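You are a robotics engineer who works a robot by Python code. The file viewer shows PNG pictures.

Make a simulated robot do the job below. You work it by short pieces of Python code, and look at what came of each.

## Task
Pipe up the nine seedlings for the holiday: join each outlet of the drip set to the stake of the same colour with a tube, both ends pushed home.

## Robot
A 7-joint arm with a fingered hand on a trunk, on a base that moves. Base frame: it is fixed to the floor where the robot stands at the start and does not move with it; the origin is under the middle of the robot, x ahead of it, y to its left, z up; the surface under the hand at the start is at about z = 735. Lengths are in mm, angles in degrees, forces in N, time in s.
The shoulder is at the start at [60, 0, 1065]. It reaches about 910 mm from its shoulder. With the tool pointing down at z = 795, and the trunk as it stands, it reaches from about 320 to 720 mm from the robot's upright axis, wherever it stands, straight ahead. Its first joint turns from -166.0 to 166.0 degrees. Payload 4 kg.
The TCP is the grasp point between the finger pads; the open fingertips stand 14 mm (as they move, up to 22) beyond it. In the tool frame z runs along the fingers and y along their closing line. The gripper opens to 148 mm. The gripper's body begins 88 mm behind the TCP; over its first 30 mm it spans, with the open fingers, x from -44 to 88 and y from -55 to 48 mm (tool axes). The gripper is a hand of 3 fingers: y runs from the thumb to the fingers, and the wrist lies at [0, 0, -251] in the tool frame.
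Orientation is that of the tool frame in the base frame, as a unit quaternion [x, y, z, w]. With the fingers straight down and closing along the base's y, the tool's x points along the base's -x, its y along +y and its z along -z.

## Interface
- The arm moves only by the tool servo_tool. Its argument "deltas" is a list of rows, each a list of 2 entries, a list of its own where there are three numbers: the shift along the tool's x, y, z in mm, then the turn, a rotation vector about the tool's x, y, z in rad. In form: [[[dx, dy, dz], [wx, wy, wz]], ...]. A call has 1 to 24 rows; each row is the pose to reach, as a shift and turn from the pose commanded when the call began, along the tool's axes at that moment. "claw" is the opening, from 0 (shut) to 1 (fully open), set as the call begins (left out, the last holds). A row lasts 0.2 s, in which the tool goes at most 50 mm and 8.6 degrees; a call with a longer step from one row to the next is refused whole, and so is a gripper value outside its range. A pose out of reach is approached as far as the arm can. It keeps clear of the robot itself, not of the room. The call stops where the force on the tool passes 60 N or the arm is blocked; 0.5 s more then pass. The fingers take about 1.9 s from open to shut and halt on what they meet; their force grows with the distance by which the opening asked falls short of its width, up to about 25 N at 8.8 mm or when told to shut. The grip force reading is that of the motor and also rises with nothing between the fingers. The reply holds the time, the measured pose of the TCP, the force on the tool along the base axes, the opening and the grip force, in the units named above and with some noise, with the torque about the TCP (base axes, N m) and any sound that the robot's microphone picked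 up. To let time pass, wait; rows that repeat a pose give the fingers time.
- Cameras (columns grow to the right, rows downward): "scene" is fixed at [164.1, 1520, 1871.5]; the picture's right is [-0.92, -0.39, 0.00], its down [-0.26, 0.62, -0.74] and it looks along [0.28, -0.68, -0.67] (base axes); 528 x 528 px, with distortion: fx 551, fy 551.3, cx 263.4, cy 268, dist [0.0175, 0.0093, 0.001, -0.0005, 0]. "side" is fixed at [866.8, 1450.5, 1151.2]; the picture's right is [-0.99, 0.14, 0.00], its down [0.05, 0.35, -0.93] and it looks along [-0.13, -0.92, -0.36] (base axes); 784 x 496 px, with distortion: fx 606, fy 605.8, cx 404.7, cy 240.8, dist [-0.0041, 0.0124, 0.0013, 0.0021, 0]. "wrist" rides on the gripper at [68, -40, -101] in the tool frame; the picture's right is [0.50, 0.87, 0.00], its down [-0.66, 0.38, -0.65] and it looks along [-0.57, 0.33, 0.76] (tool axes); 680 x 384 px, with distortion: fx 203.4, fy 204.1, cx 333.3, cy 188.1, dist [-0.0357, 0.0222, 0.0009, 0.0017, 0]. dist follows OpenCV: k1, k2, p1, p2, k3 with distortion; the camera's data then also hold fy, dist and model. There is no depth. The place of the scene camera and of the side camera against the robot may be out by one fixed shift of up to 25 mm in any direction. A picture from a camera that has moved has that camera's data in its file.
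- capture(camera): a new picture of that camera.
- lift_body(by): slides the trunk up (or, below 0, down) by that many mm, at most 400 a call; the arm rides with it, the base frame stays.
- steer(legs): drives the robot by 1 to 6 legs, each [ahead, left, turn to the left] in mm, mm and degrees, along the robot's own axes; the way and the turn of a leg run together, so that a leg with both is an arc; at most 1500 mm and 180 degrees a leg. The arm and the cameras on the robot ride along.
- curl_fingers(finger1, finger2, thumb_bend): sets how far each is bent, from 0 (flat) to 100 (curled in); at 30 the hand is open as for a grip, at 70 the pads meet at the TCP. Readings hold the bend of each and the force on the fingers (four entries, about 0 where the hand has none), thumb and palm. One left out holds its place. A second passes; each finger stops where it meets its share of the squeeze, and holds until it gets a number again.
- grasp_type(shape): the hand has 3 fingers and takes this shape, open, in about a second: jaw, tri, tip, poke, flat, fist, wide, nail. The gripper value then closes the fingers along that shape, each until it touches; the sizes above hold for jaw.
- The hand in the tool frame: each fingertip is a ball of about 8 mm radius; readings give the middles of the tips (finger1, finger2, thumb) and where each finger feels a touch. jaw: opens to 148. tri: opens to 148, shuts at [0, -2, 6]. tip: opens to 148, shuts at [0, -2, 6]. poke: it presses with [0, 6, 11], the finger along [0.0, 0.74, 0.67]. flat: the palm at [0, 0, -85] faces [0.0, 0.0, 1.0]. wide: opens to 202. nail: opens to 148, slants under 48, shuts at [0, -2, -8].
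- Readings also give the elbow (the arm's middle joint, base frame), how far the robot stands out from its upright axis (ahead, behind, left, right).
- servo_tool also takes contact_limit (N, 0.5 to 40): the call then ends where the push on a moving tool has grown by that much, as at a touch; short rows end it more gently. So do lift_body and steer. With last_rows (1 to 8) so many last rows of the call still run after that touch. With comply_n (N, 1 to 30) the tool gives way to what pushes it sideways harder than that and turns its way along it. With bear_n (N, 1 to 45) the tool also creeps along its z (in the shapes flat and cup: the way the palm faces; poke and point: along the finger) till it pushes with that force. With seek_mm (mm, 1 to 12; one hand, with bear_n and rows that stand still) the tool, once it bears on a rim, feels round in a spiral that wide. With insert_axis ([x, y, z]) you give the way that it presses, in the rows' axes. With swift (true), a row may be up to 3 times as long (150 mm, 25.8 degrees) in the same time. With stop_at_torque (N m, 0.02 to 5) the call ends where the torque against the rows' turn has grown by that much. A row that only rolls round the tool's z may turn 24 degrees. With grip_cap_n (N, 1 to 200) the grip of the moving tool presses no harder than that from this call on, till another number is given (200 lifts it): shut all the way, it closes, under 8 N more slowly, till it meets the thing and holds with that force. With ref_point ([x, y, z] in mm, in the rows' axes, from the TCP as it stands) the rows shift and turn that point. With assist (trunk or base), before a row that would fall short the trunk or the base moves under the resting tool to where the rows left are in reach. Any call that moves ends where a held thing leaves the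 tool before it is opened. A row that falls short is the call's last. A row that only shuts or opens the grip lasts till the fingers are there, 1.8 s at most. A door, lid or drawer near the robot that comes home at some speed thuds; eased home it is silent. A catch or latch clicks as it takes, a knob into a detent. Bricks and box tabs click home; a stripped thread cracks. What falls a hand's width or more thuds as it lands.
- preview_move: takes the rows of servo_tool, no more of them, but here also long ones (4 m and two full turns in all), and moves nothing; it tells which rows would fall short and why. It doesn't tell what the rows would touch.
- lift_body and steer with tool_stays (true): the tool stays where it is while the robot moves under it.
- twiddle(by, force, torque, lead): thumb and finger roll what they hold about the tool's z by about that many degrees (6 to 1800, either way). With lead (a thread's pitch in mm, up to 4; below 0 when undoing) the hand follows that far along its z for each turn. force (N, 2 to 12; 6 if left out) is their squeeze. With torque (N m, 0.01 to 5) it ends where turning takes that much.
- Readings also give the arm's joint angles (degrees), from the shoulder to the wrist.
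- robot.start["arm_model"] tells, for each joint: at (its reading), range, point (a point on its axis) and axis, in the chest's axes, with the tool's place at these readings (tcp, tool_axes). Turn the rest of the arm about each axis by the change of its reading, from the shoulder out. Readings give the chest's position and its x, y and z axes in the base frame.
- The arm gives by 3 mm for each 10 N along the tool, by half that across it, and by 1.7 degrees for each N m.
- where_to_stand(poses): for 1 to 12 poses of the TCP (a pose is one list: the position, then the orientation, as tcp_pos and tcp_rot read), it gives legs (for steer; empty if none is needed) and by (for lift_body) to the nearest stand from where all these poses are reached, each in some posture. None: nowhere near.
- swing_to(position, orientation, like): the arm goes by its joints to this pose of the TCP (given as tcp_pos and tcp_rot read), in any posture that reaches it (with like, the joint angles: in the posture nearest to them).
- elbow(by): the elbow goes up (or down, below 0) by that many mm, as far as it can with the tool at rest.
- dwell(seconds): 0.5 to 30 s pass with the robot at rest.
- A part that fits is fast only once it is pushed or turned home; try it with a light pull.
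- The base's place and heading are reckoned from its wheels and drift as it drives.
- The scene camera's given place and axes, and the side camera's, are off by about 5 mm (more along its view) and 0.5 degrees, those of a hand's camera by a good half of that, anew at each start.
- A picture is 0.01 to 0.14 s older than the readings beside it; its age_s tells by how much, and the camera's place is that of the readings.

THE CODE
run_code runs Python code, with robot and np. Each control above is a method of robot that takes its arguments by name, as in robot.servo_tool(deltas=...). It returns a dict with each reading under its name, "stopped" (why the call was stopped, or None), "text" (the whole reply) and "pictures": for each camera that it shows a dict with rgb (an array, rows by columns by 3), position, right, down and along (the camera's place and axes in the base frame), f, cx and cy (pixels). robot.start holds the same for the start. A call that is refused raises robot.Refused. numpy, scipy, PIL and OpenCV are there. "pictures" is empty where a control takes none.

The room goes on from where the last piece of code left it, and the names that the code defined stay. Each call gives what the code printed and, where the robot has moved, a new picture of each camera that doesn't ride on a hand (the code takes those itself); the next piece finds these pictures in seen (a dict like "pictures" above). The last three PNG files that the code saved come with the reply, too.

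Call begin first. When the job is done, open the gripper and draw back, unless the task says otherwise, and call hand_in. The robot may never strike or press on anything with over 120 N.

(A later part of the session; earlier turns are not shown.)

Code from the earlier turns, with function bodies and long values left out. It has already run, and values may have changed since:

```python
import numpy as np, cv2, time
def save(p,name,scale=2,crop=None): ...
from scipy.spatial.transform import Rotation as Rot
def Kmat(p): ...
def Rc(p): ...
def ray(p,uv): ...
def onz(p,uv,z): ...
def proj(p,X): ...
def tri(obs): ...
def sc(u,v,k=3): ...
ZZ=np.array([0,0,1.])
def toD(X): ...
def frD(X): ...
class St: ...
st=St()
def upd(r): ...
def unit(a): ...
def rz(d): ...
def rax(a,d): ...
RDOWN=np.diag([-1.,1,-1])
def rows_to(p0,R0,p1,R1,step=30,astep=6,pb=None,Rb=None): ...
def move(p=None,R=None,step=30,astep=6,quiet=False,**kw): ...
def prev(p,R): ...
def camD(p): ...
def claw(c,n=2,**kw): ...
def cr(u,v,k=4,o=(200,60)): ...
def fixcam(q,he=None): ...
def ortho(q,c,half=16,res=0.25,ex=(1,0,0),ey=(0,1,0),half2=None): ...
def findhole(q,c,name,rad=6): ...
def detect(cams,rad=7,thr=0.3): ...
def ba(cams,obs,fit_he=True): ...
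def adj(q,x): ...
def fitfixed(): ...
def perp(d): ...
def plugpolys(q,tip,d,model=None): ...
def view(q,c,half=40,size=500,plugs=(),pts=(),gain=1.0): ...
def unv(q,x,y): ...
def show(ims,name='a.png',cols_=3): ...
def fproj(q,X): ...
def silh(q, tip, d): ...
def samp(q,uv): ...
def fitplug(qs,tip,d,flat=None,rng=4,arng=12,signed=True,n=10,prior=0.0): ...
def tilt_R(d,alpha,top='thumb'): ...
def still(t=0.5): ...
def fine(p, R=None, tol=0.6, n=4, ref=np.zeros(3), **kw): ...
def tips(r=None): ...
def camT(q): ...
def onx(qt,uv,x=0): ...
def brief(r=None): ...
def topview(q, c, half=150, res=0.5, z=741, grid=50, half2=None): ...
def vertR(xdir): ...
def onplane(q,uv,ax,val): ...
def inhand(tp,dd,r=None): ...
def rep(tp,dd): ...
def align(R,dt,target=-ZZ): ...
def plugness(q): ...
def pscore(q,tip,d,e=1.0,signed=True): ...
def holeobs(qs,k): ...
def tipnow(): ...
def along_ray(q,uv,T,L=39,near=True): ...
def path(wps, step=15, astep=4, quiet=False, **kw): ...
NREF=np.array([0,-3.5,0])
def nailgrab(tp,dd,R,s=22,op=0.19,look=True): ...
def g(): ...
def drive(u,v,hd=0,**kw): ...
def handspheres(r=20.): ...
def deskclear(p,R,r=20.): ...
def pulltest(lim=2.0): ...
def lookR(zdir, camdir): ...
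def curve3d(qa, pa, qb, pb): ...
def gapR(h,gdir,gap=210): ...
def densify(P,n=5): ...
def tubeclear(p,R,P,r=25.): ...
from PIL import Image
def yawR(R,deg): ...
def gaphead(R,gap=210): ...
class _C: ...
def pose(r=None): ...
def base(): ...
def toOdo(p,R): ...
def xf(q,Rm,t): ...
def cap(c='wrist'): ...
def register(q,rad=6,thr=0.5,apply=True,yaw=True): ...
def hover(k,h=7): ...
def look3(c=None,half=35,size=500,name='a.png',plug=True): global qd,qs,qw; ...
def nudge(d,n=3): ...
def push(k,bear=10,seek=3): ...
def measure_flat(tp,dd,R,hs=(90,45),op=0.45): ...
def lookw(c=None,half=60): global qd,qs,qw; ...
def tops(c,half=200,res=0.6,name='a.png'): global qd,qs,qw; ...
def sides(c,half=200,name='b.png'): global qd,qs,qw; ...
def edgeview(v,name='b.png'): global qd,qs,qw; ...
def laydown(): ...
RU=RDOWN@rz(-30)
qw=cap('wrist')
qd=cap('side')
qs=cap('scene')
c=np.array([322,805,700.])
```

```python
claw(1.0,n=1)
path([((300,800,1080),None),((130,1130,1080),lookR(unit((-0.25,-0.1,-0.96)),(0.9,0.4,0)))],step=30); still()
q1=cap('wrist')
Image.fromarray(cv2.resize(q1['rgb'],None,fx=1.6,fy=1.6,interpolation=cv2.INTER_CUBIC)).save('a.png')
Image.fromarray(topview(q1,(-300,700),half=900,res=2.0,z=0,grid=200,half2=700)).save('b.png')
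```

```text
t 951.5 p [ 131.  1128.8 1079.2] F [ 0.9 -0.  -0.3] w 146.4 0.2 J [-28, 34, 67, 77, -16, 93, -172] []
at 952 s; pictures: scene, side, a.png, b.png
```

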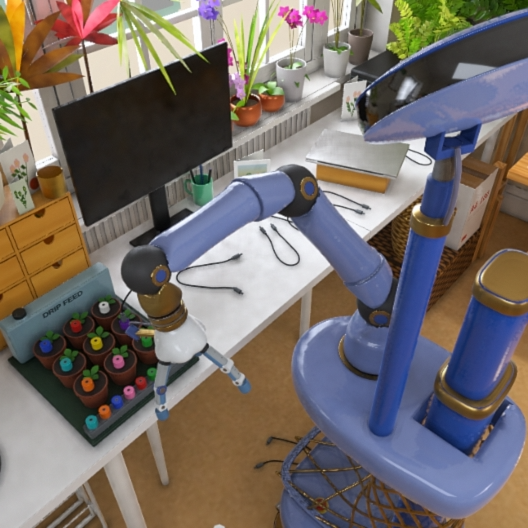

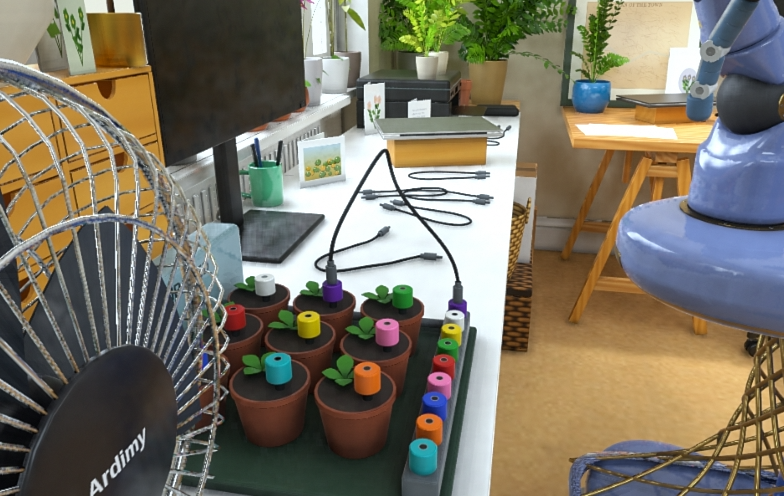

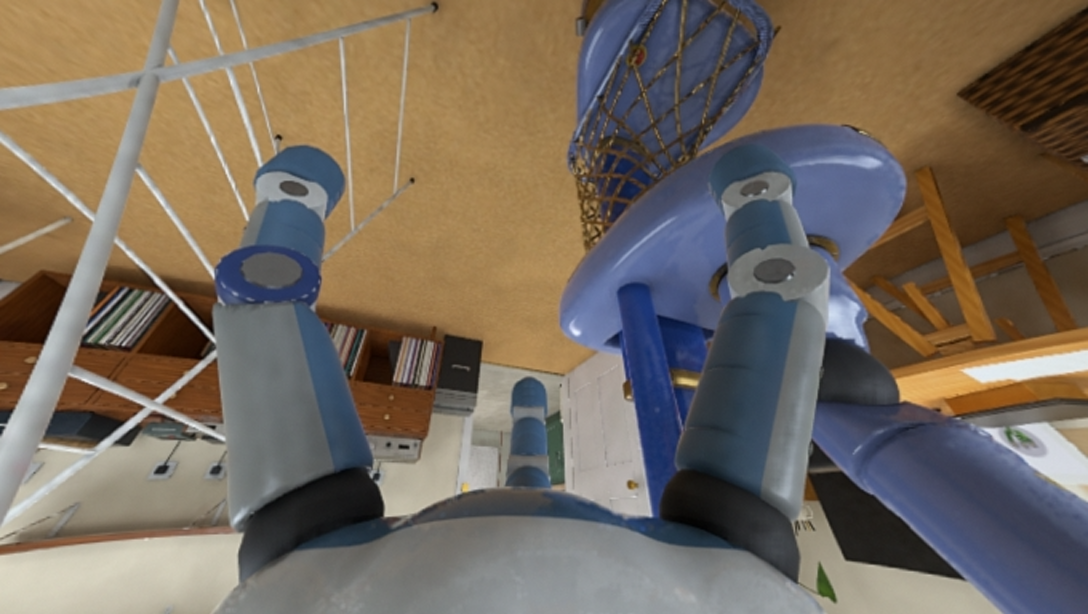

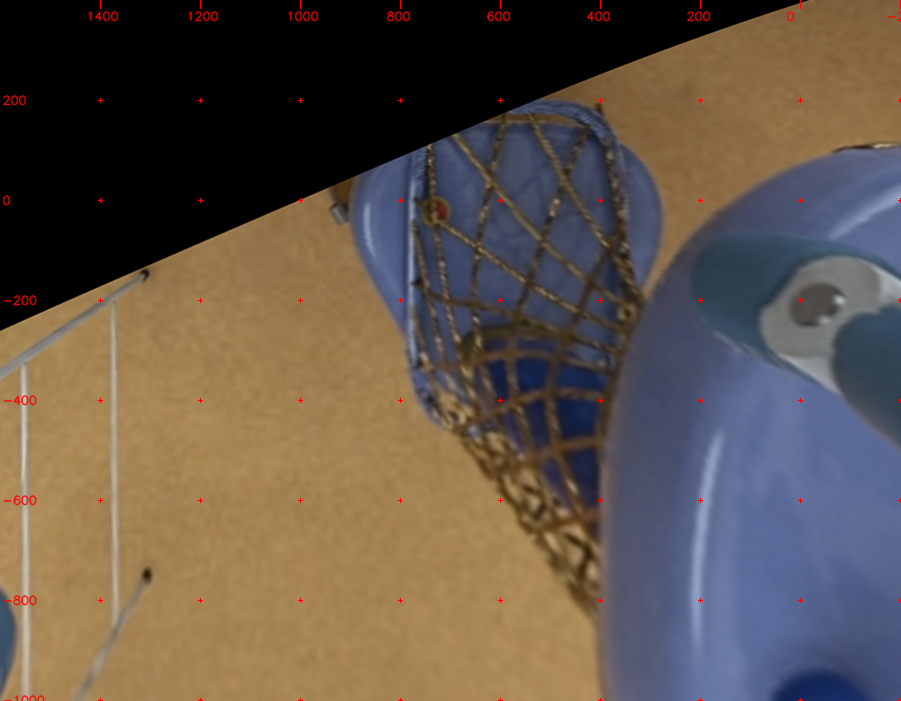

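```python
Rf=lookR((0,0,-1),(-1,0,0))
claw(0.4,n=1)
path([((330,850,1060),Rf),((380,720,1000),Rf)],step=30)
drive(-160,700)
move((250,715,800),Rf,step=25)
r=upd(robot.lift_body(by=-250)); brief()
r=upd(robot.lift_body(by=-200)); brief(); print(st.r['elbow'],toD(st.r['elbow']),st.r['trunk travel left (down, up)'])
claw(0.8,n=1)
move((330,700,170),lookR(unit((-0.25,0,-1)),(-1,0,0)),step=25); still(); print(toD(st.r['elbow']))
qw=cap('wrist')
Image.fromarray(qw['rgb']).save('a_wrist.png')
Image.fromarray(topview(qw,(350,700),half=250,res=0.6,z=6,half2=200)).save('b.png')
```

```text
PATH FAIL err 144.5 65.5 t 956.4 p [ 165.7 1078.3 1075.4] F [-0.3  0.1 -0.5] w 59.9 0.2 J [-18, 66, 113, 85, -51, 115, -172] ['out of reach, approached as far as the arm can: row 8 (row 8: joint 6, 7 at its end (1 is at the shoulder); sh']
base [-160.4  699.5    0.5] t 957.9 p [  41.2 1071.8 1075.7] F [-0.9 -0.1 -0.7] w 59.9 0.0 J [-18, 66, 113, 85, -51, 115, -172] []
err 494.5 127.5 t 958.3 p [  41.1 1071.1 1072.2] F [-0.3 -1.   0.4] w 59.9 0.0 J [-18, 66, 113, 86, -51, 115, -172] ['out of reach, approached as far as the arm can: row 1 (row 1: joint 6, 7 at its end (1 is at the shoulder); sh']
t 961.9 p [  40.3 1070.4  823.2] F [-0.4  0.2  0. ] w 59.9 0.1 J [-18, 67, 113, 86, -51, 115, -172] []
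t 965.0 p [  40.8 1070.4  623.6] F [ 0.2 -0.2  0. ] w 59.9 0.0 J [-18, 67, 113, 86, -51, 115, -172] []
[434.2, 726.8, 727.9] [178.3 827.6 727.9] [-15.0, 575.0]
err 624.1 124.1 t 970.8 p [  45.3 1051.4  600.1] F [ 0.3  0.6 -0.4] w 116.2 0.0 J [-14, 72, 117, 94, -54, 114, -173] ['out of reach, approached as far as the arm can: row 1 (row 1: joint 6, 7 at its end (1 is at the shoulder); sh']
[197.1 811.1 699.6]
at 971 s; pictures: scene, side, a_wrist.png, b.png
```

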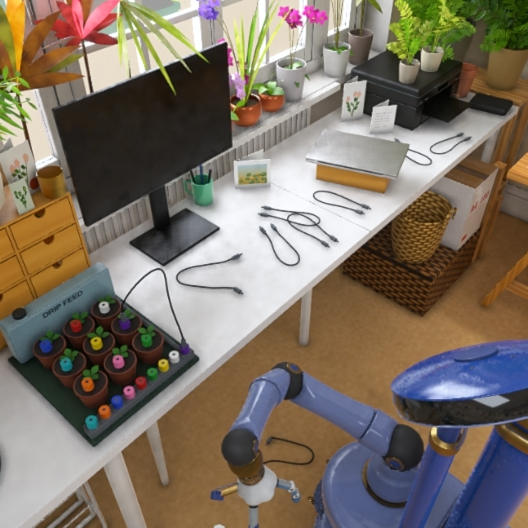

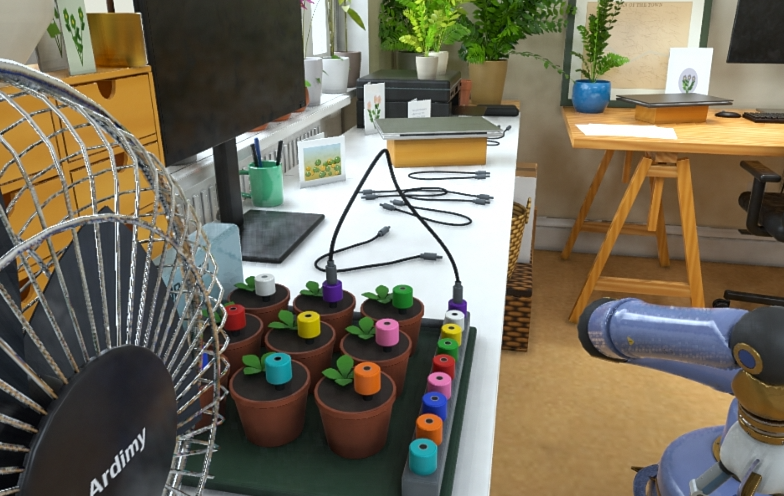

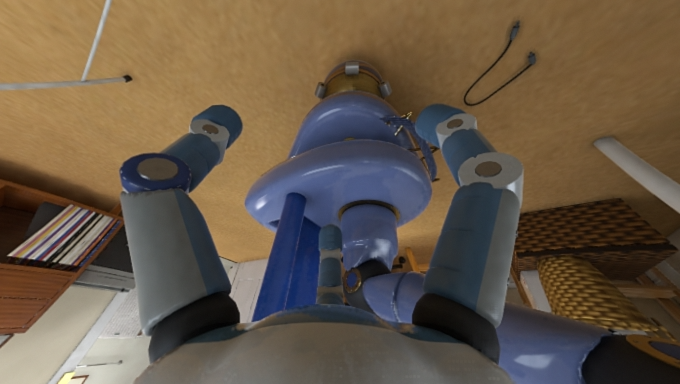

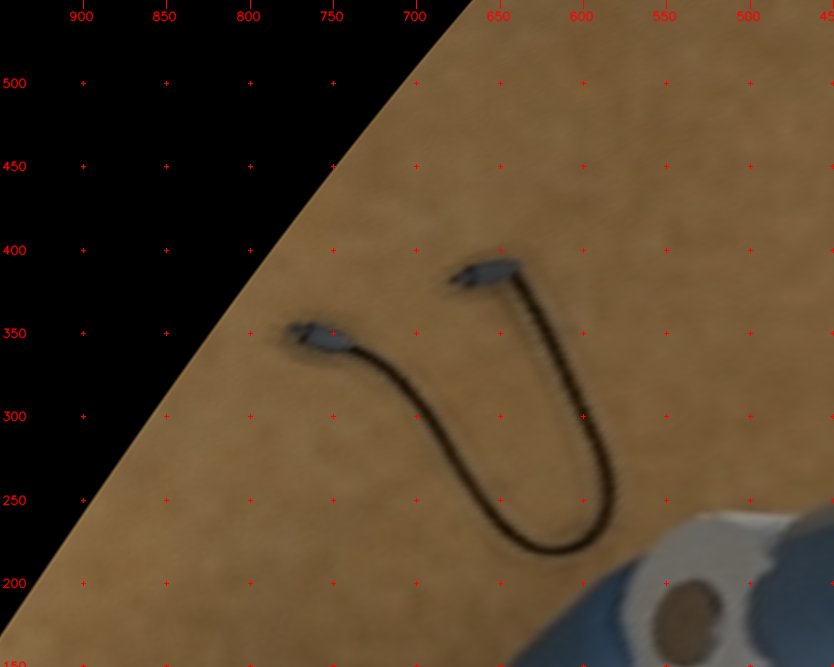

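```python
class Halt(Exception): pass
def must(ok):
    if not ok: raise Halt('move failed')
def phi_of(R):
    Rv_=align(R,np.array([0,0,1.]))
    return np.degrees(np.arctan2(Rv_[1,0],-Rv_[0,0]))
def armhead(p,R):
    b=base(); w=np.array(p)-R[:,2]*251; return np.degrees(np.arctan2(w[1]-b[1],w[0]-b[0]-60))
def route(wps,dphi=None):
    # waypoints with the yaw sense picked so that joint 7 stays in range
    p,R=pose(); j=st.r['joint angles'][6]; out=[]
    for p1,R1 in wps:
        p1=np.array(p1,float); R1=R if R1 is None else R1
        d=(phi_of(R1)-phi_of(R)+180)%360-180; dh=armhead(p1,R1)-armhead(p,R)
        if abs(j+d+dh)>160 and abs(d)>20: d=min((d-360,d,d+360),key=lambda x:abs(j+x+dh))
        if dphi is not None: d=dphi; dphi=None
        n=int(np.ceil(abs(d)/60))
        if n>1:
            Re=R1@rz(-d); rv=Rot.from_matrix(R.T@Re).as_rotvec()
            for i in range(1,n): out.append((p+(p1-p)*i/n,R@Rot.from_rotvec(rv*i/n).as_matrix()@rz(d*i/n)))
        out.append((p1,R1)); j+=d+dh; p,R=p1,R1
    return out
def go(*wps,step=25,astep=7,quiet=False,dphi=None,**kw):
    must(path(route(wps,dphi),step=step,astep=astep,quiet=quiet,**kw))
p,R=pose(); print(phi_of(R),phi_of(Rf),st.r['joint angles'])
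go(((60,1050,600),RDOWN@rz(-120)),dphi=(-120-phi_of(R))%360)
go(((200,900,560),RDOWN@rz(-30)),((250,760,450),Rf)); print(toD(st.r['elbow']))
```

```text
153.09633542348672 29.999999999999996 [-14.1, 72.4, 117.3, 94.4, -54.0, 114.5, -172.7]
t 974.6 p [  60.5 1047.8  600.9] F [ 0.7  0.4 -0.8] w 116.2 0.1 J [1, 45, 103, 102, -43, 90, -102] []
t 979.7 p [251.3 761.6 450.4] F [-0.  -0.2  0.6] w 116.3 0.2 J [53, 30, 76, 124, -37, 54, -16] []
[ 38.  582.6 868.6]
at 980 s; pictures: scene, side
```

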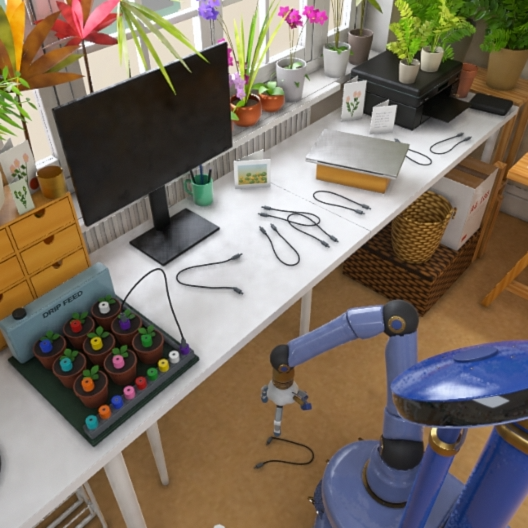

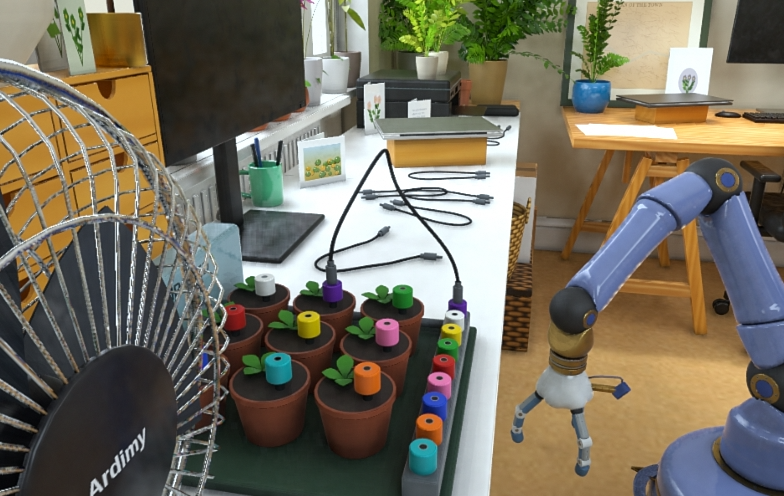

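```python
def measure_flat(tp,dd,R,hs=(70,42),op=0.4,z0=735,signed=True,rng=8):
    tp=np.array([tp[0],tp[1],z0+7.]); dd=unit([dd[0],dd[1],0]); claw(op,n=1)
    Q=[]
    for i,h in enumerate(hs):
        go((tp-dd*22+ZZ*h,R),quiet=True)
        still(); q=cap('wrist'); Q.append(q)
        tp,dd,s_=fitplug([q],tp,dd,flat=z0+7,rng=rng if i==0 else 3,arng=18 if i==0 else 6,signed=signed); print(tp,dd.round(3).tolist(),round(s_,2))
    show([view(q,tp-dd*19,45,450,plugs=[(tp,dd)]) for q in Q]+[cv2.resize(topview(Q[-1],tp-dd*19,half=70,res=0.31,z=z0+6),(450,450))],'a.png')
    return tp,dd,s_
def nailgrab(tp,dd,R,s=22,op=0.19,z0=735,lift=15):
    c=tp-dd*s; c[2]=z0+6
    upd(robot.grasp_type(shape='nail')); claw(op)
    go((c+ZZ*45-R@NREF,R),(c+ZZ*22-R@NREF,R),step=20,quiet=True)
    fine(c+ZZ*8,R,ref=NREF,tol=0.8)
    p0,R0=pose()
    r=upd(robot.servo_tool(deltas=rows_to(p0,R0,p0-ZZ*22,R0,step=2),contact_limit=2.5)); print('touch z %.1f'%(pose()[0][2]-z0),r.get('touch'))
    if pose()[0][2]>z0+2.5 or not r['stopped']: print('too high or no touch'); return False
    r=claw(0.0,n=6,grip_cap_n=5,bear_n=3)
    p0,R0=pose(); move(p0+ZZ*lift,R0,step=8,quiet=True)
    r=claw(0.0,n=3,grip_cap_n=9); print('w',r['gripper_width'],r['fingertips'],r['finger forces'],r.get('touch'))
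    return r['gripper_width']>8
R=vertR((-0.17,0.98,0))
go(((270,700,230),R),((370,660,120),R)); print(toD(st.r['elbow']))
tp,dd,s_=measure_flat((382,678),(-0.17,0.98),R,z0=0,signed=False); print(toD(st.r['elbow'])); brief()
```

```text
t 983.5 p [370.9 660.3 121.1] F [-0.3  0.1  0.4] w 116.3 0.1 J [26, 74, 28, 91, -60, 31, 29] []
[210.7 572.1 641.6]
[386.8 685.    7. ] [-0.195, 0.981, 0.0] 2.0
[386.3 686.    7. ] [-0.195, 0.981, 0.0] 1.8
[220.5 589.  564.7]
t 987.8 p [391.3 662.5  51.5] F [-0.2 -0.5  0. ] w 59.0 0.1 J [24, 87, 27, 77, -59, 31, 24] []
at 988 s; pictures: scene, side, a.png
```

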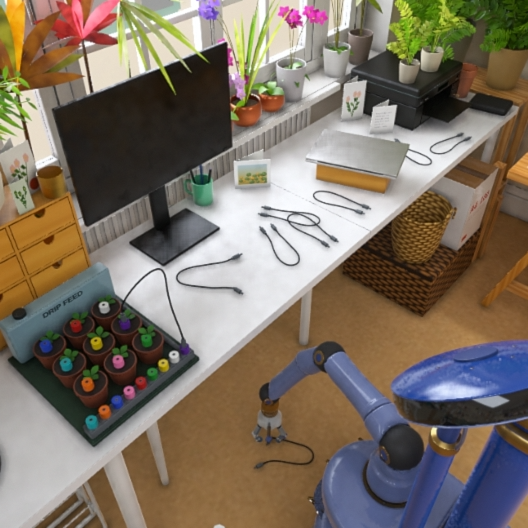

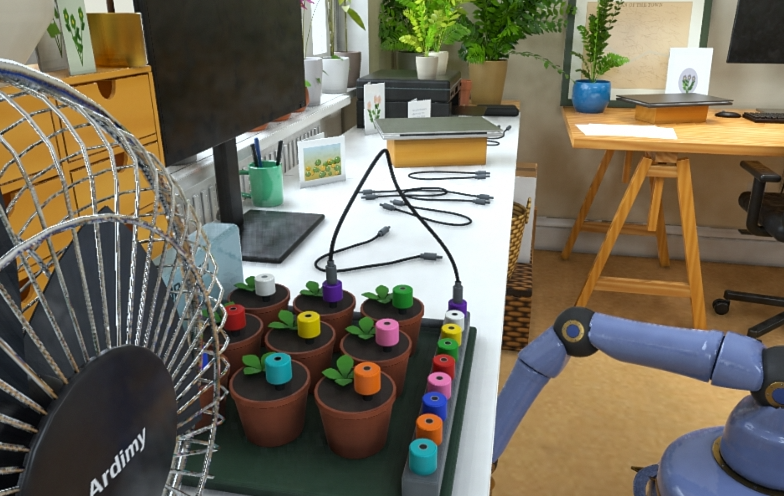

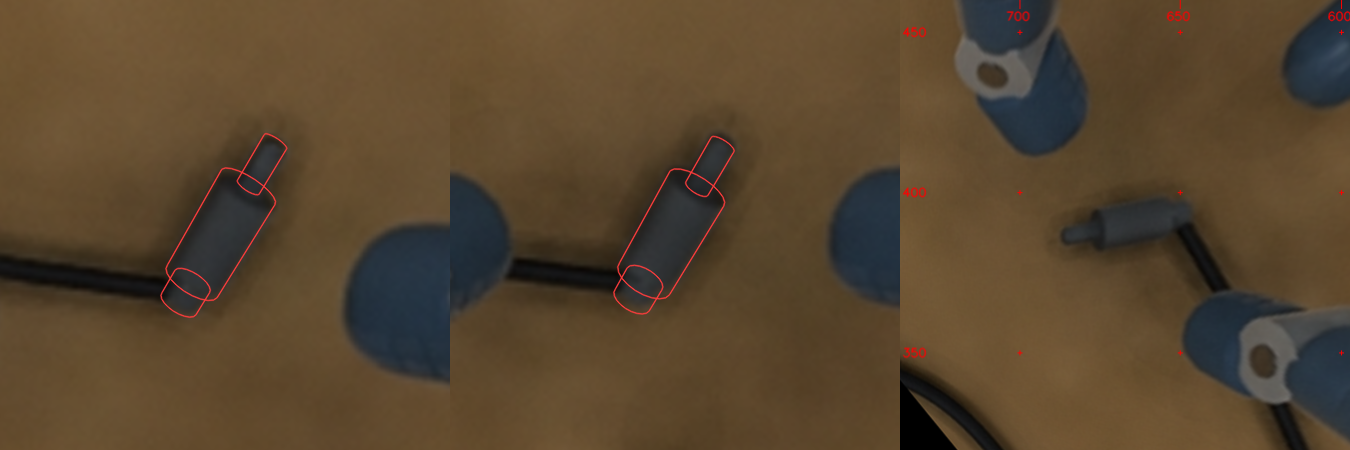

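```python
ok=nailgrab(tp,dd,R,z0=0); print(ok); must(ok)
go(((330,670,120),None),((260,680,300),None),step=15); g(); still()
qw=cap('wrist'); qs=cap('scene')
show([view(qw,pose()[0],60,500),view(qs,(260,680,200),280,500)],'b.png')
```

```text
touch z 1.9 [None, [-16.0, 5.2, -0.4], [-0.6, -21.3, 0.0]]
err 3.8 0.0 t 999.6 p [392.8 664.1  11.5] F [-0.7 -0.   0.1] w 16.1 3.3 J [23, 94, 28, 69, -61, 32, 23] ['touch: [[12.2, 1.0, -6.5], [-10.9, 2.2, -7.6], [1.2, -10.5, -8.4]]']
w 15.3 [[11.1, 7.5, -10.0], [-10.9, 7.4, -9.5], [0.1, -15.8, -7.7]] [2.9, 4.3, 0.0, 0.1, 5.8, 0.0] [[10.2, 1.6, -7.5], [-8.9, 2.3, -8.8], [0.5, -11.3, -7.8]]
True
t 1005.3 p [262.4 679.5 302.1] F [-0.3 -0.6 -0.1] w 14.5 6.5 J [36, 39, 37, 128, -52, 29, 33] ['touch: [[9.5, 1.0, -6.5], [-8.6, 2.8, -8.7], [0.8, -11.1, -8.0]]']
w 14.5 [[9.0, 6.3, -9.9], [-10.9, 7.4, -9.5], [0.1, -15.8, -7.7]] [3.3, 4.2] 6.0
at 1007 s; pictures: scene, side, b.png
```

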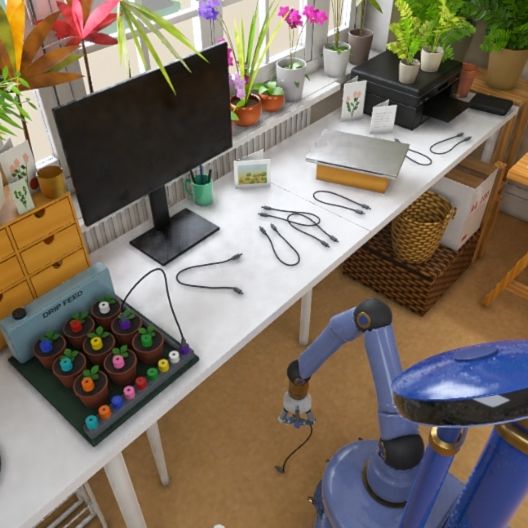

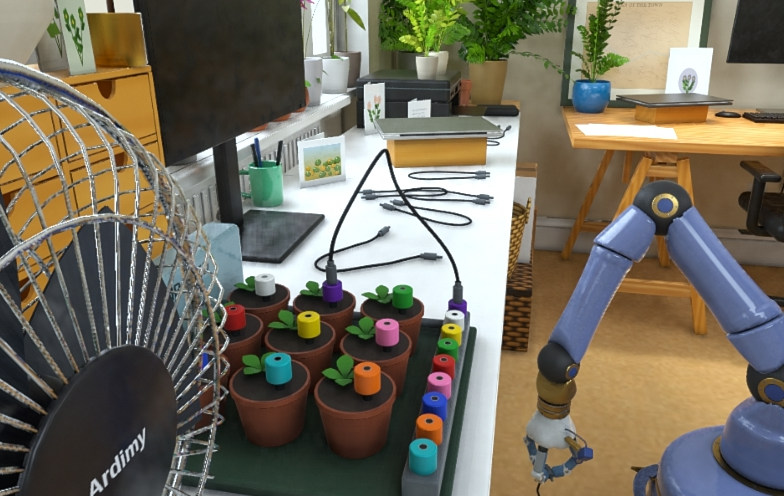

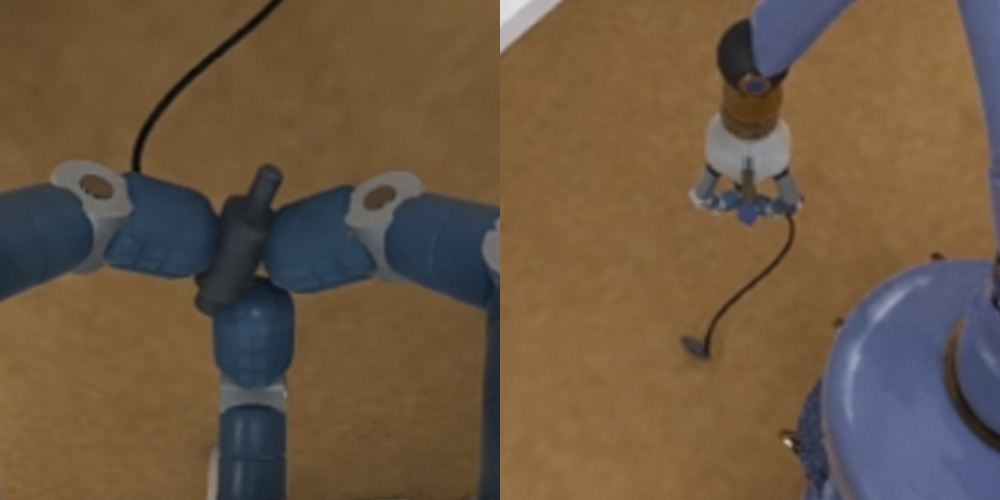

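```python
go(((245,700,470),None),step=15); g()
r=upd(robot.lift_body(by=240)); brief(); must(not r['stopped'])
r=upd(robot.lift_body(by=220)); brief(); must(not r['stopped']); g()
Rk=vertR((-0.34,-0.94,0))
go(((260,760,1080),vertR((-1,0,0))),((280,820,1210),Rk),step=15,astep=5); g(); still(1)
qd=cap('side'); qs=cap('scene')
```

```text
t 1013.1 p [243.8 699.6 470.3] F [ 0.1  0.3 -0.2] w 14.6 6.0 J [63, 17, 70, 126, -20, 50, 10] ['touch: [[9.2, 1.6, -5.9], [-8.1, 3.2, -7.5], [0.8, -10.4, -7.3]]']
w 14.6 [[9.0, 6.3, -9.9], [-10.1, 8.0, -8.9], [0.1, -15.8, -7.7]] [3.0, 4.0] 5.9
t 1016.5 p [244.  698.7 709.2] F [-0.4 -0.6 -0.6] w 14.6 6.4 J [63, 17, 70, 125, -21, 50, 10] ['touch: [[9.0, 0.8, -5.7], [-8.2, 2.6, -8.4], [0.8, -10.8, -8.4]]']
t 1019.8 p [244.9 698.6 929.3] F [-0.6 -0.  -0.4] w 14.6 6.3 J [63, 17, 70, 125, -20, 50, 10] ['touch: [[9.1, 1.2, -5.9], [-7.7, 3.7, -8.3], [1.4, -10.8, -7.6]]']
w 14.6 [[9.0, 6.3, -9.9], [-10.1, 8.0, -8.9], [0.1, -15.8, -7.7]] [3.0, 4.0] 5.9
t 1028.0 p [ 280.9  818.8 1212.1] F [ 0.1 -0.8 -0.7] w 14.5 6.4 J [40, 32, 96, 72, -33, 108, -114] ['touch: [[8.8, 0.7, -5.6], [-8.4, 3.5, -8.3], [1.2, -10.6, -8.1]]']
w 14.5 [[9.0, 6.3, -9.9], [-10.1, 8.4, -10.5], [0.1, -15.8, -7.7]] [3.1, 3.9] 6.0
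at 1029 s; pictures: scene, side
```

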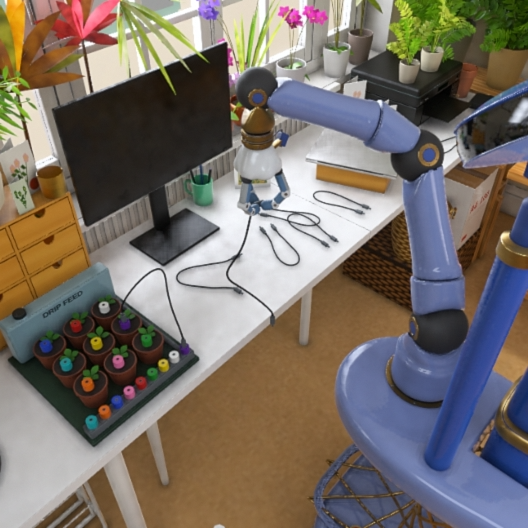

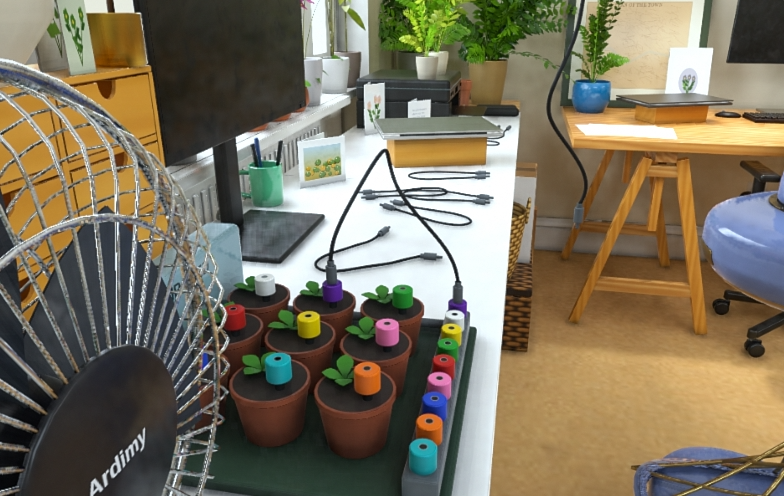

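```python
must(drive(-40,720)); g()
r=upd(robot.elbow(by=150)); brief()
go(((560,840,1190),Rk),step=15); still(2); g()
go(((560,835,1130),Rk),((500,825,1020),Rk),step=10); still(1); g()
qw=cap('wrist'); qd=cap('side'); qs=cap('scene')
show([view(qd,(520,830,860),200,550),view(qs,(520,830,860),220,550)],'b.png')
```

```text
base [-30.7 720.7   0.5] t 1031.0 p [ 401.   841.4 1210.3] F [-1.6  0.6 -0.7] w 14.5 6.3 J [40, 32, 96, 72, -33, 108, -114] ['touch: [[8.7, 1.1, -5.1], [-7.9, 3.2, -7.6], [0.6, -10.5, -8.1]]']
w 14.5 [[9.0, 6.3, -9.9], [-10.1, 8.4, -10.5], [0.1, -15.8, -7.7]] [3.1, 3.9] 5.9
t 1032.7 p [ 400.9  841.  1210.3] F [ 0.4 -0.7  0.2] w 14.5 6.2 J [25, 12, 53, 72, -10, 101, -134] ['touch: [[8.9, 0.4, -5.7], [-8.2, 2.9, -8.2], [0.5, -11.2, -9.1]]', 'out of reach, approached as far as the arm can: row 1']
PATH FAIL err 23.4 0.4 t 1035.5 p [ 536.7  839.3 1192.6] F [ 0.5  0.5 -0.3] w 12.2 6.3 J [-10, 42, 8, 23, -6, 116, -146] ['touch: [[7.5, 0.8, -7.0], [-6.9, 2.1, -6.9], [0.4, -10.8, -7.9]]', 'out of reach, approached as far as the arm can: row 10 (row 10: joint 6 at its end (1 is at the shoulder); sho']
Traceback (most recent call last):
  File "code129", line 3, in <module>
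    go(((560,840,1190),Rk),step=15); still(2); g()
    ~~^^^^^^^^^^^^^^^^^^^^^^^^^^^^^
  File "code125", line 24, in go
    must(path(route(wps,dphi),step=step,astep=astep,quiet=quiet,**kw))
    ~~~~^^^^^^^^^^^^^^^^^^^^^^^^^^^^^^^^^^^^^^^^^^^^^^^^^^^^^^^^^^^^^^
  File "code125", line 3, in must
    if not ok: raise Halt('move failed')
               ^^^^^^^^^^^^^^^^^^^^^^^^^
Halt: move failed
at 1036 s; pictures: scene, side
```

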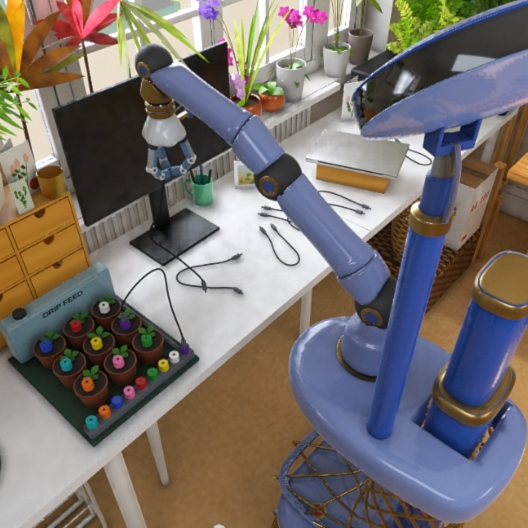

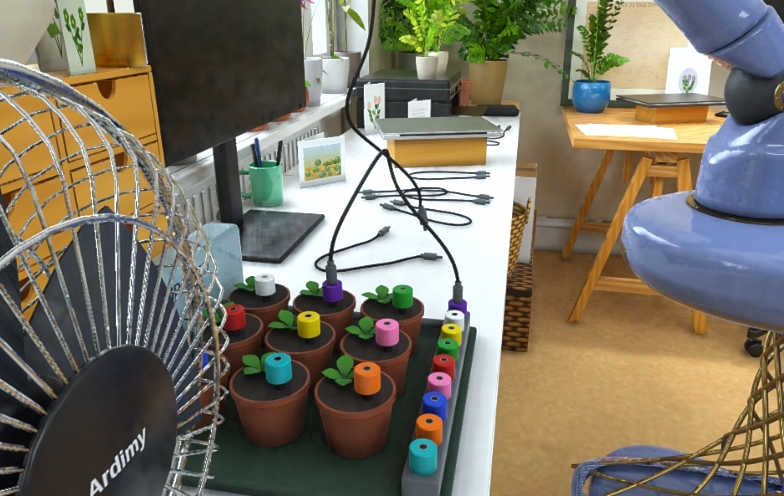

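```python
go(((590,825,1120),Rk),((560,835,1020),Rk),((470,845,870),Rk),step=12); g(); still(0.5)
tops((520,800),200,0.65,'b.png')
```

```text
t 1046.2 p [471.2 843.6 870.3] F [ 0.4 -0.5 -0.5] w 12.0 6.4 J [-7, 31, 10, 102, -8, 48, -138] ['touch: [[8.3, 1.2, -7.1], [-7.8, 2.3, -8.0], [1.1, -11.1, -7.4]]']
w 12.0 [[9.0, 6.6, -10.2], [-9.6, 7.4, -8.8], [0.1, -15.8, -7.7]] [4.1, 4.9] 8.0
at 1048 s; pictures: scene, side, b.png
```

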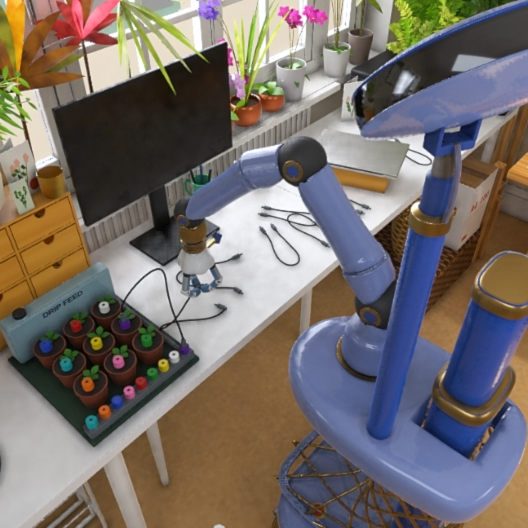

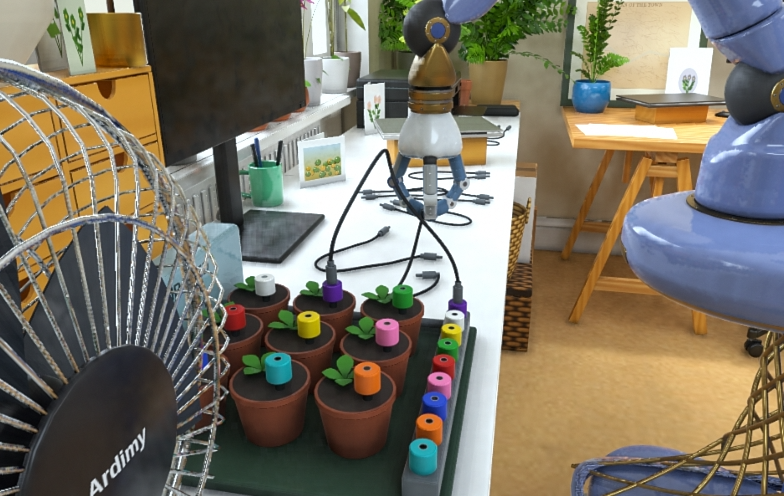

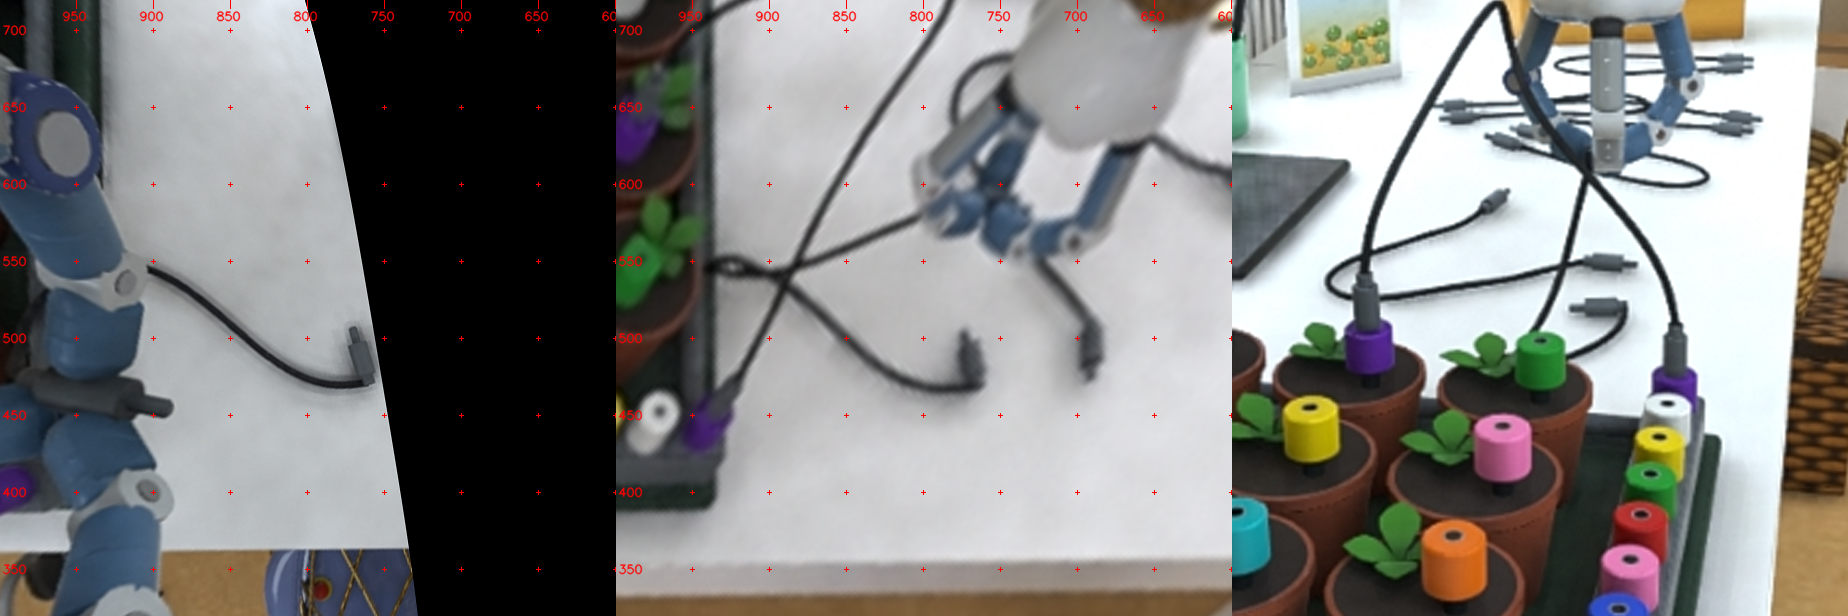

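```python
Rk2=vertR((0.1,-1,0))
go(((420,830,800),Rk2),((360,825,752),Rk2),step=10); g(); still(0.5)
tops((460,820),160,0.52,'b.png')
```

```text
t 1055.3 p [360.5 825.5 750.4] F [ 1.  -0.6  0. ] w 12.7 6.0 J [-8, 35, 10, 128, -17, 18, -152] ['touch: [[8.7, 0.0, -5.4], [-8.9, 1.3, -6.3], [0.7, -10.9, -6.7]]']
w 12.7 [[9.0, 5.9, -10.7], [-9.6, 7.4, -8.8], [0.1, -15.8, -7.7]] [4.8, 4.3] 8.5
at 1056 s; pictures: scene, side, b.png
```

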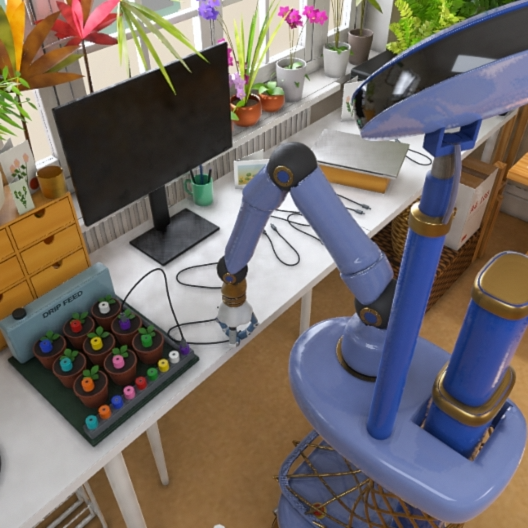

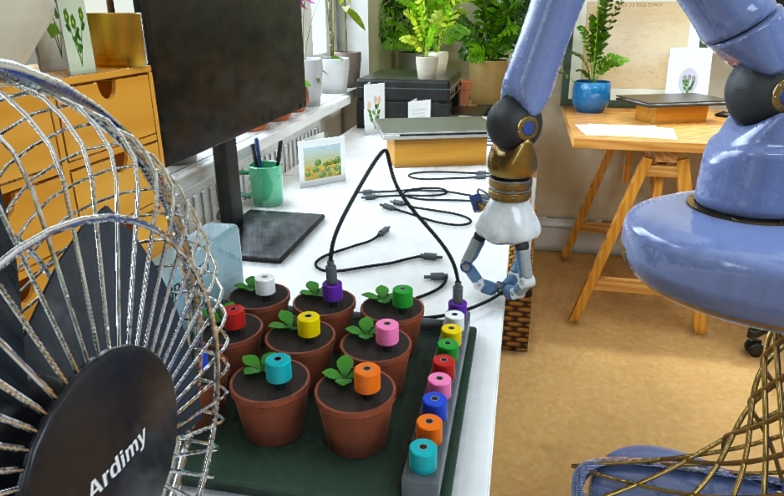

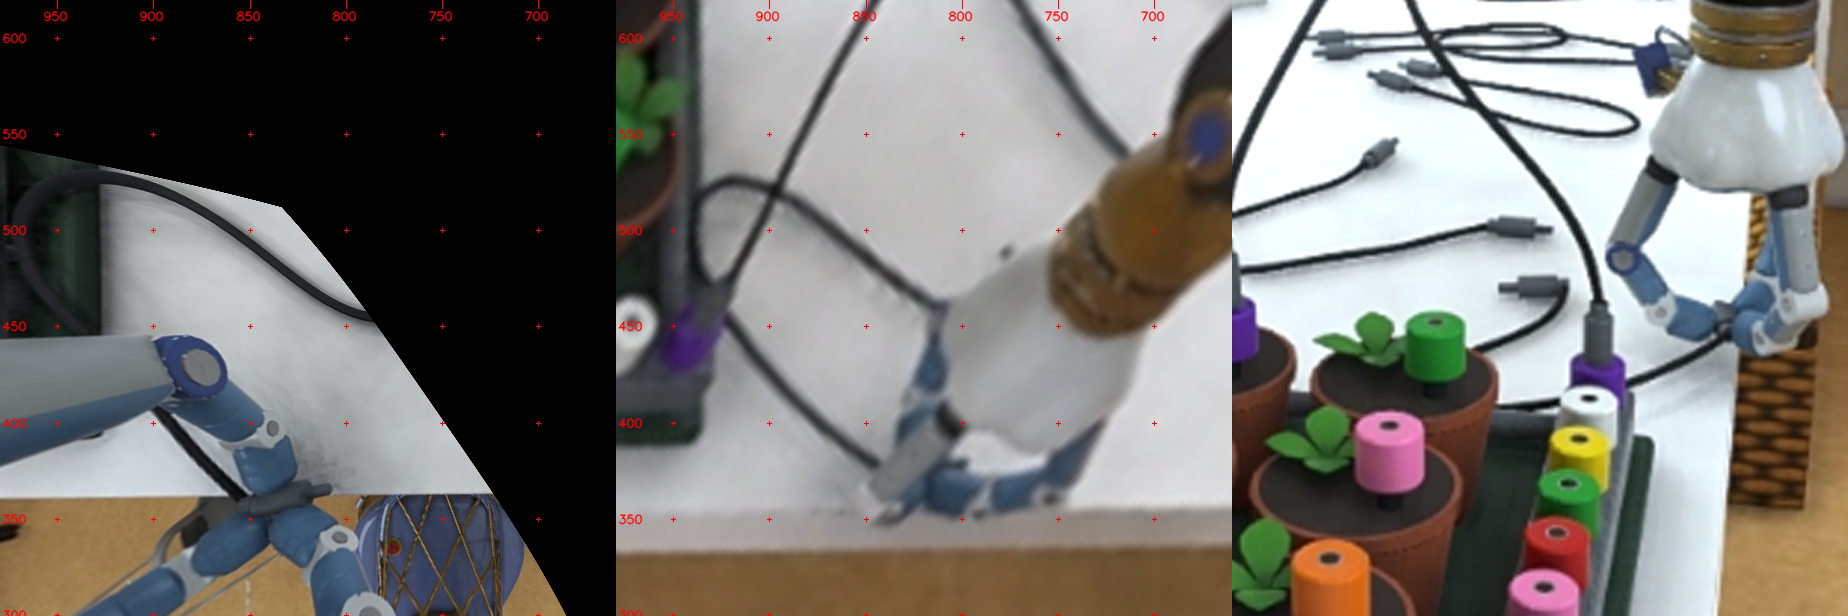

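```python
go(((345,858,747),Rk2),((328,862,744),Rk2),step=6); g(); still(0.5)
qw=cap('wrist'); qs=cap('scene'); o=[topview(qw,(420,860),half=120,res=0.5),topview(qs,(420,860),half=120,res=0.5)]
show(o,'b.png')
```

```text
t 1058.3 p [326.9 862.7 744.8] F [-0.6  0.2  0.4] w 12.3 6.3 J [-17, 34, 8, 132, -18, 14, -144] ['touch: [[8.4, 1.1, -7.4], [-8.5, 0.2, -6.6], [0.9, -11.4, -7.1]]']
w 12.3 [[8.7, 6.6, -10.3], [-9.6, 7.4, -8.8], [0.1, -15.8, -7.7]] [3.8, 5.4] 7.6
at 1060 s; pictures: scene, side, b.png
```

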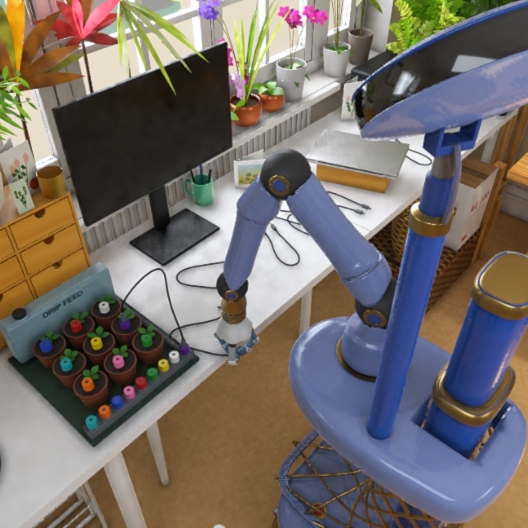

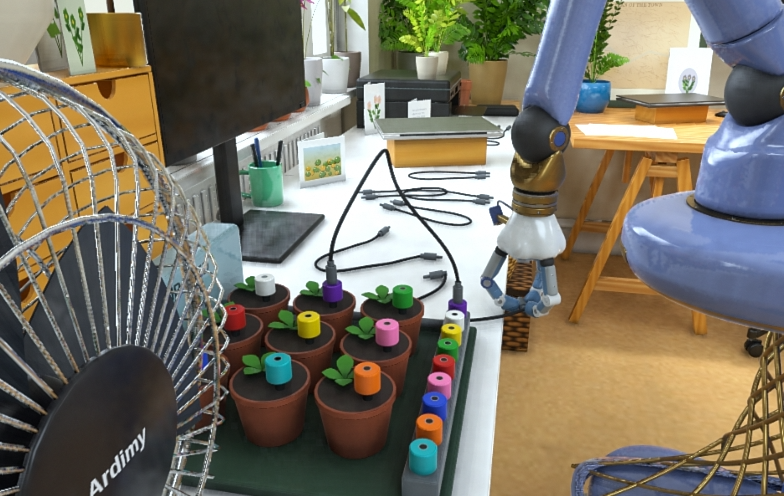

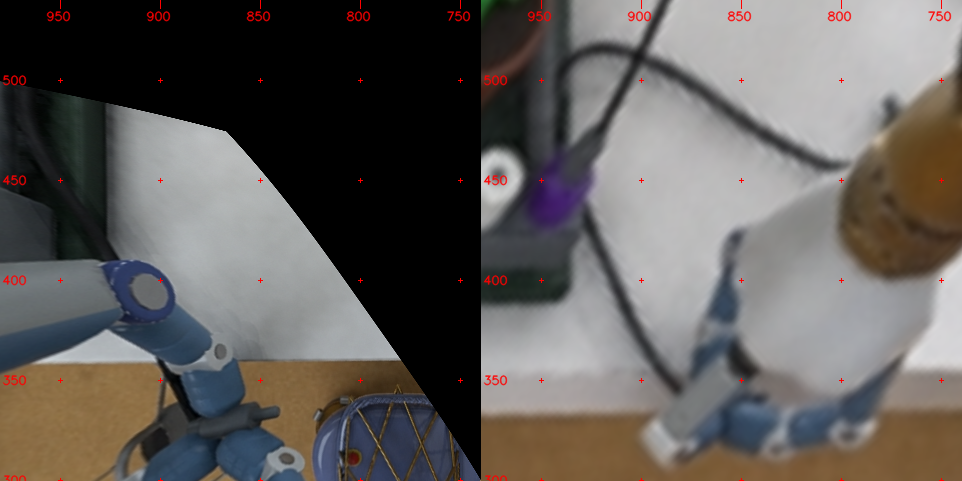

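```python
claw(0.25,n=3,grip_cap_n=200); still(1.5)
qd=cap('side'); qs=cap('scene'); qw=cap('wrist'); c=np.array([330,880,720.])
show([view(qw,c,60,500),view(qd,c,70,500),view(qs,(420,850,735),160,500)],'b.png')
```

```text
at 1067 s; pictures: scene, side, b.png
```

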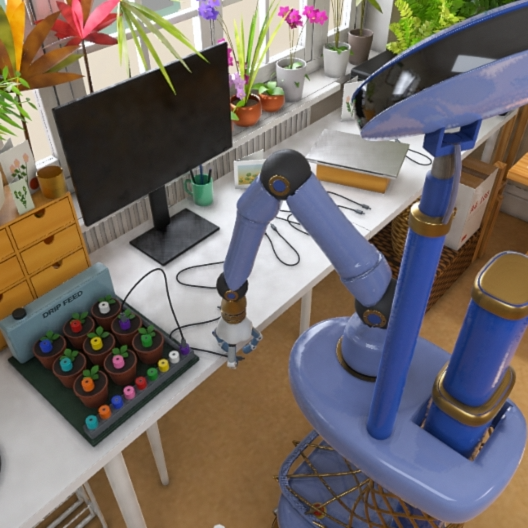

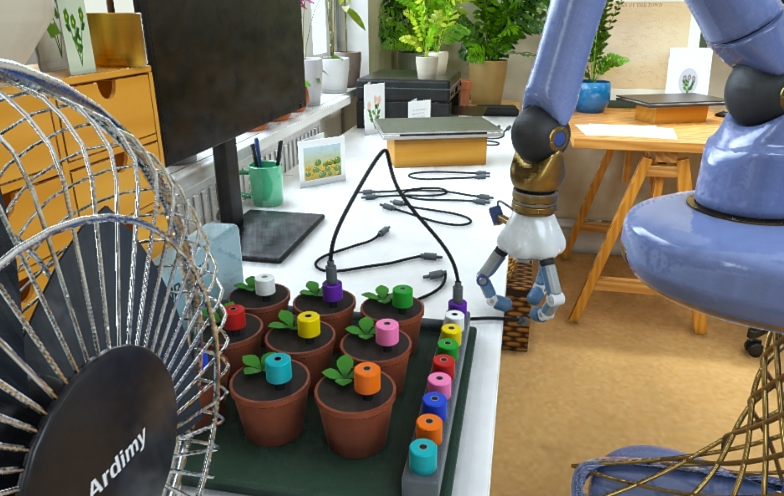

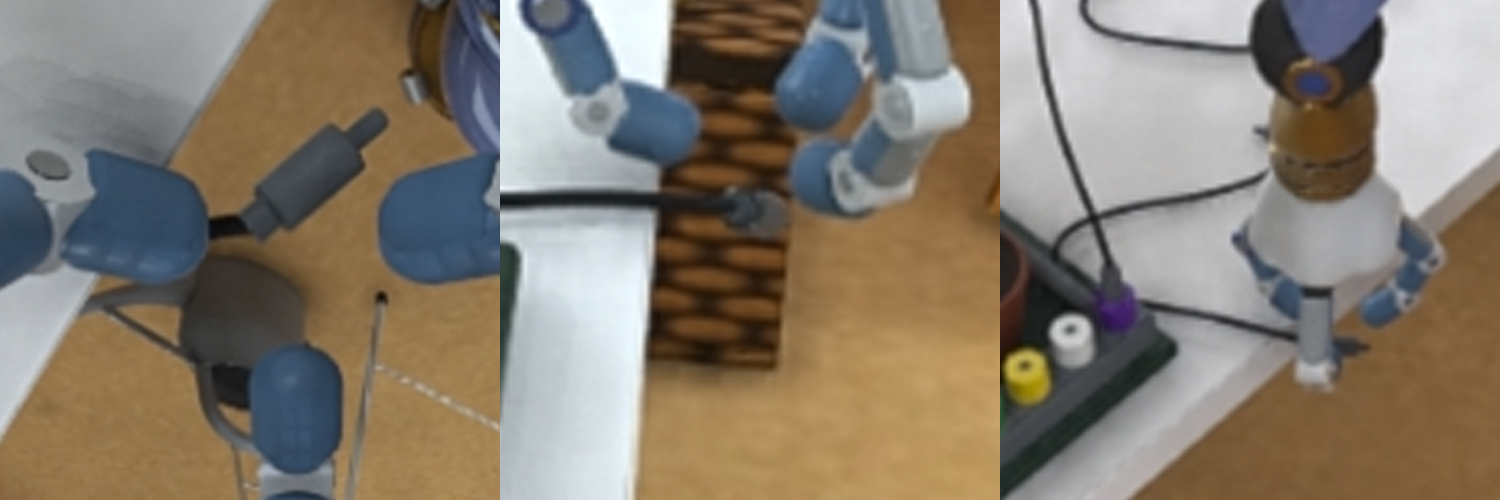

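```python
Xt,e1=tri([(qd,unv(qd,275,222)),(qw,unv(qw,380,117))])
Xc,e2=tri([(qd,unv(qd,238,203)),(qw,unv(qw,248,226))])
print(Xt,Xc,e1,e2,np.linalg.norm(Xt-Xc),unit(Xt-Xc))
qa=qw
p,R=pose(); go((p+ZZ*30,R),quiet=True); upd(robot.grasp_type(shape='jaw')); claw(0.5,n=1)
go(((335,880,790),vertR((-0.87,0.5,0)))); still(1)
qw=cap('wrist'); qd=cap('side'); qs=cap('scene')
tp,dd,s_=fitplug([qa,qw],Xt,unit(Xt-Xc),signed=False,rng=4,arng=15); print(tp,dd.round(2).tolist(),s_)
show([view(q,tp-dd*19,50,450,plugs=[(tp,dd)]) for q in (qa,qw,qd,qs)],'a.png',cols_=4)
```

```text
[322.4 839.4 708. ] [335.3 869.2 728.3] [array([ 0.4, -0.1]), array([-0.7, -0.4])] [array([-0.8,  0.1]), array([1.4, 0.9])] 38.339273427809964 [-0.3 -0.8 -0.5]
t 1074.2 p [336.  879.9 790.6] F [-0.4 -0.3  0. ] w 73.2 0.1 J [-44, 30, -20, 128, 24, 26, -54] []
[322.8 838.4 710.6] [-0.35, -0.8, -0.48] 3.2861527280117047
at 1075 s; pictures: scene, side, a.png
```

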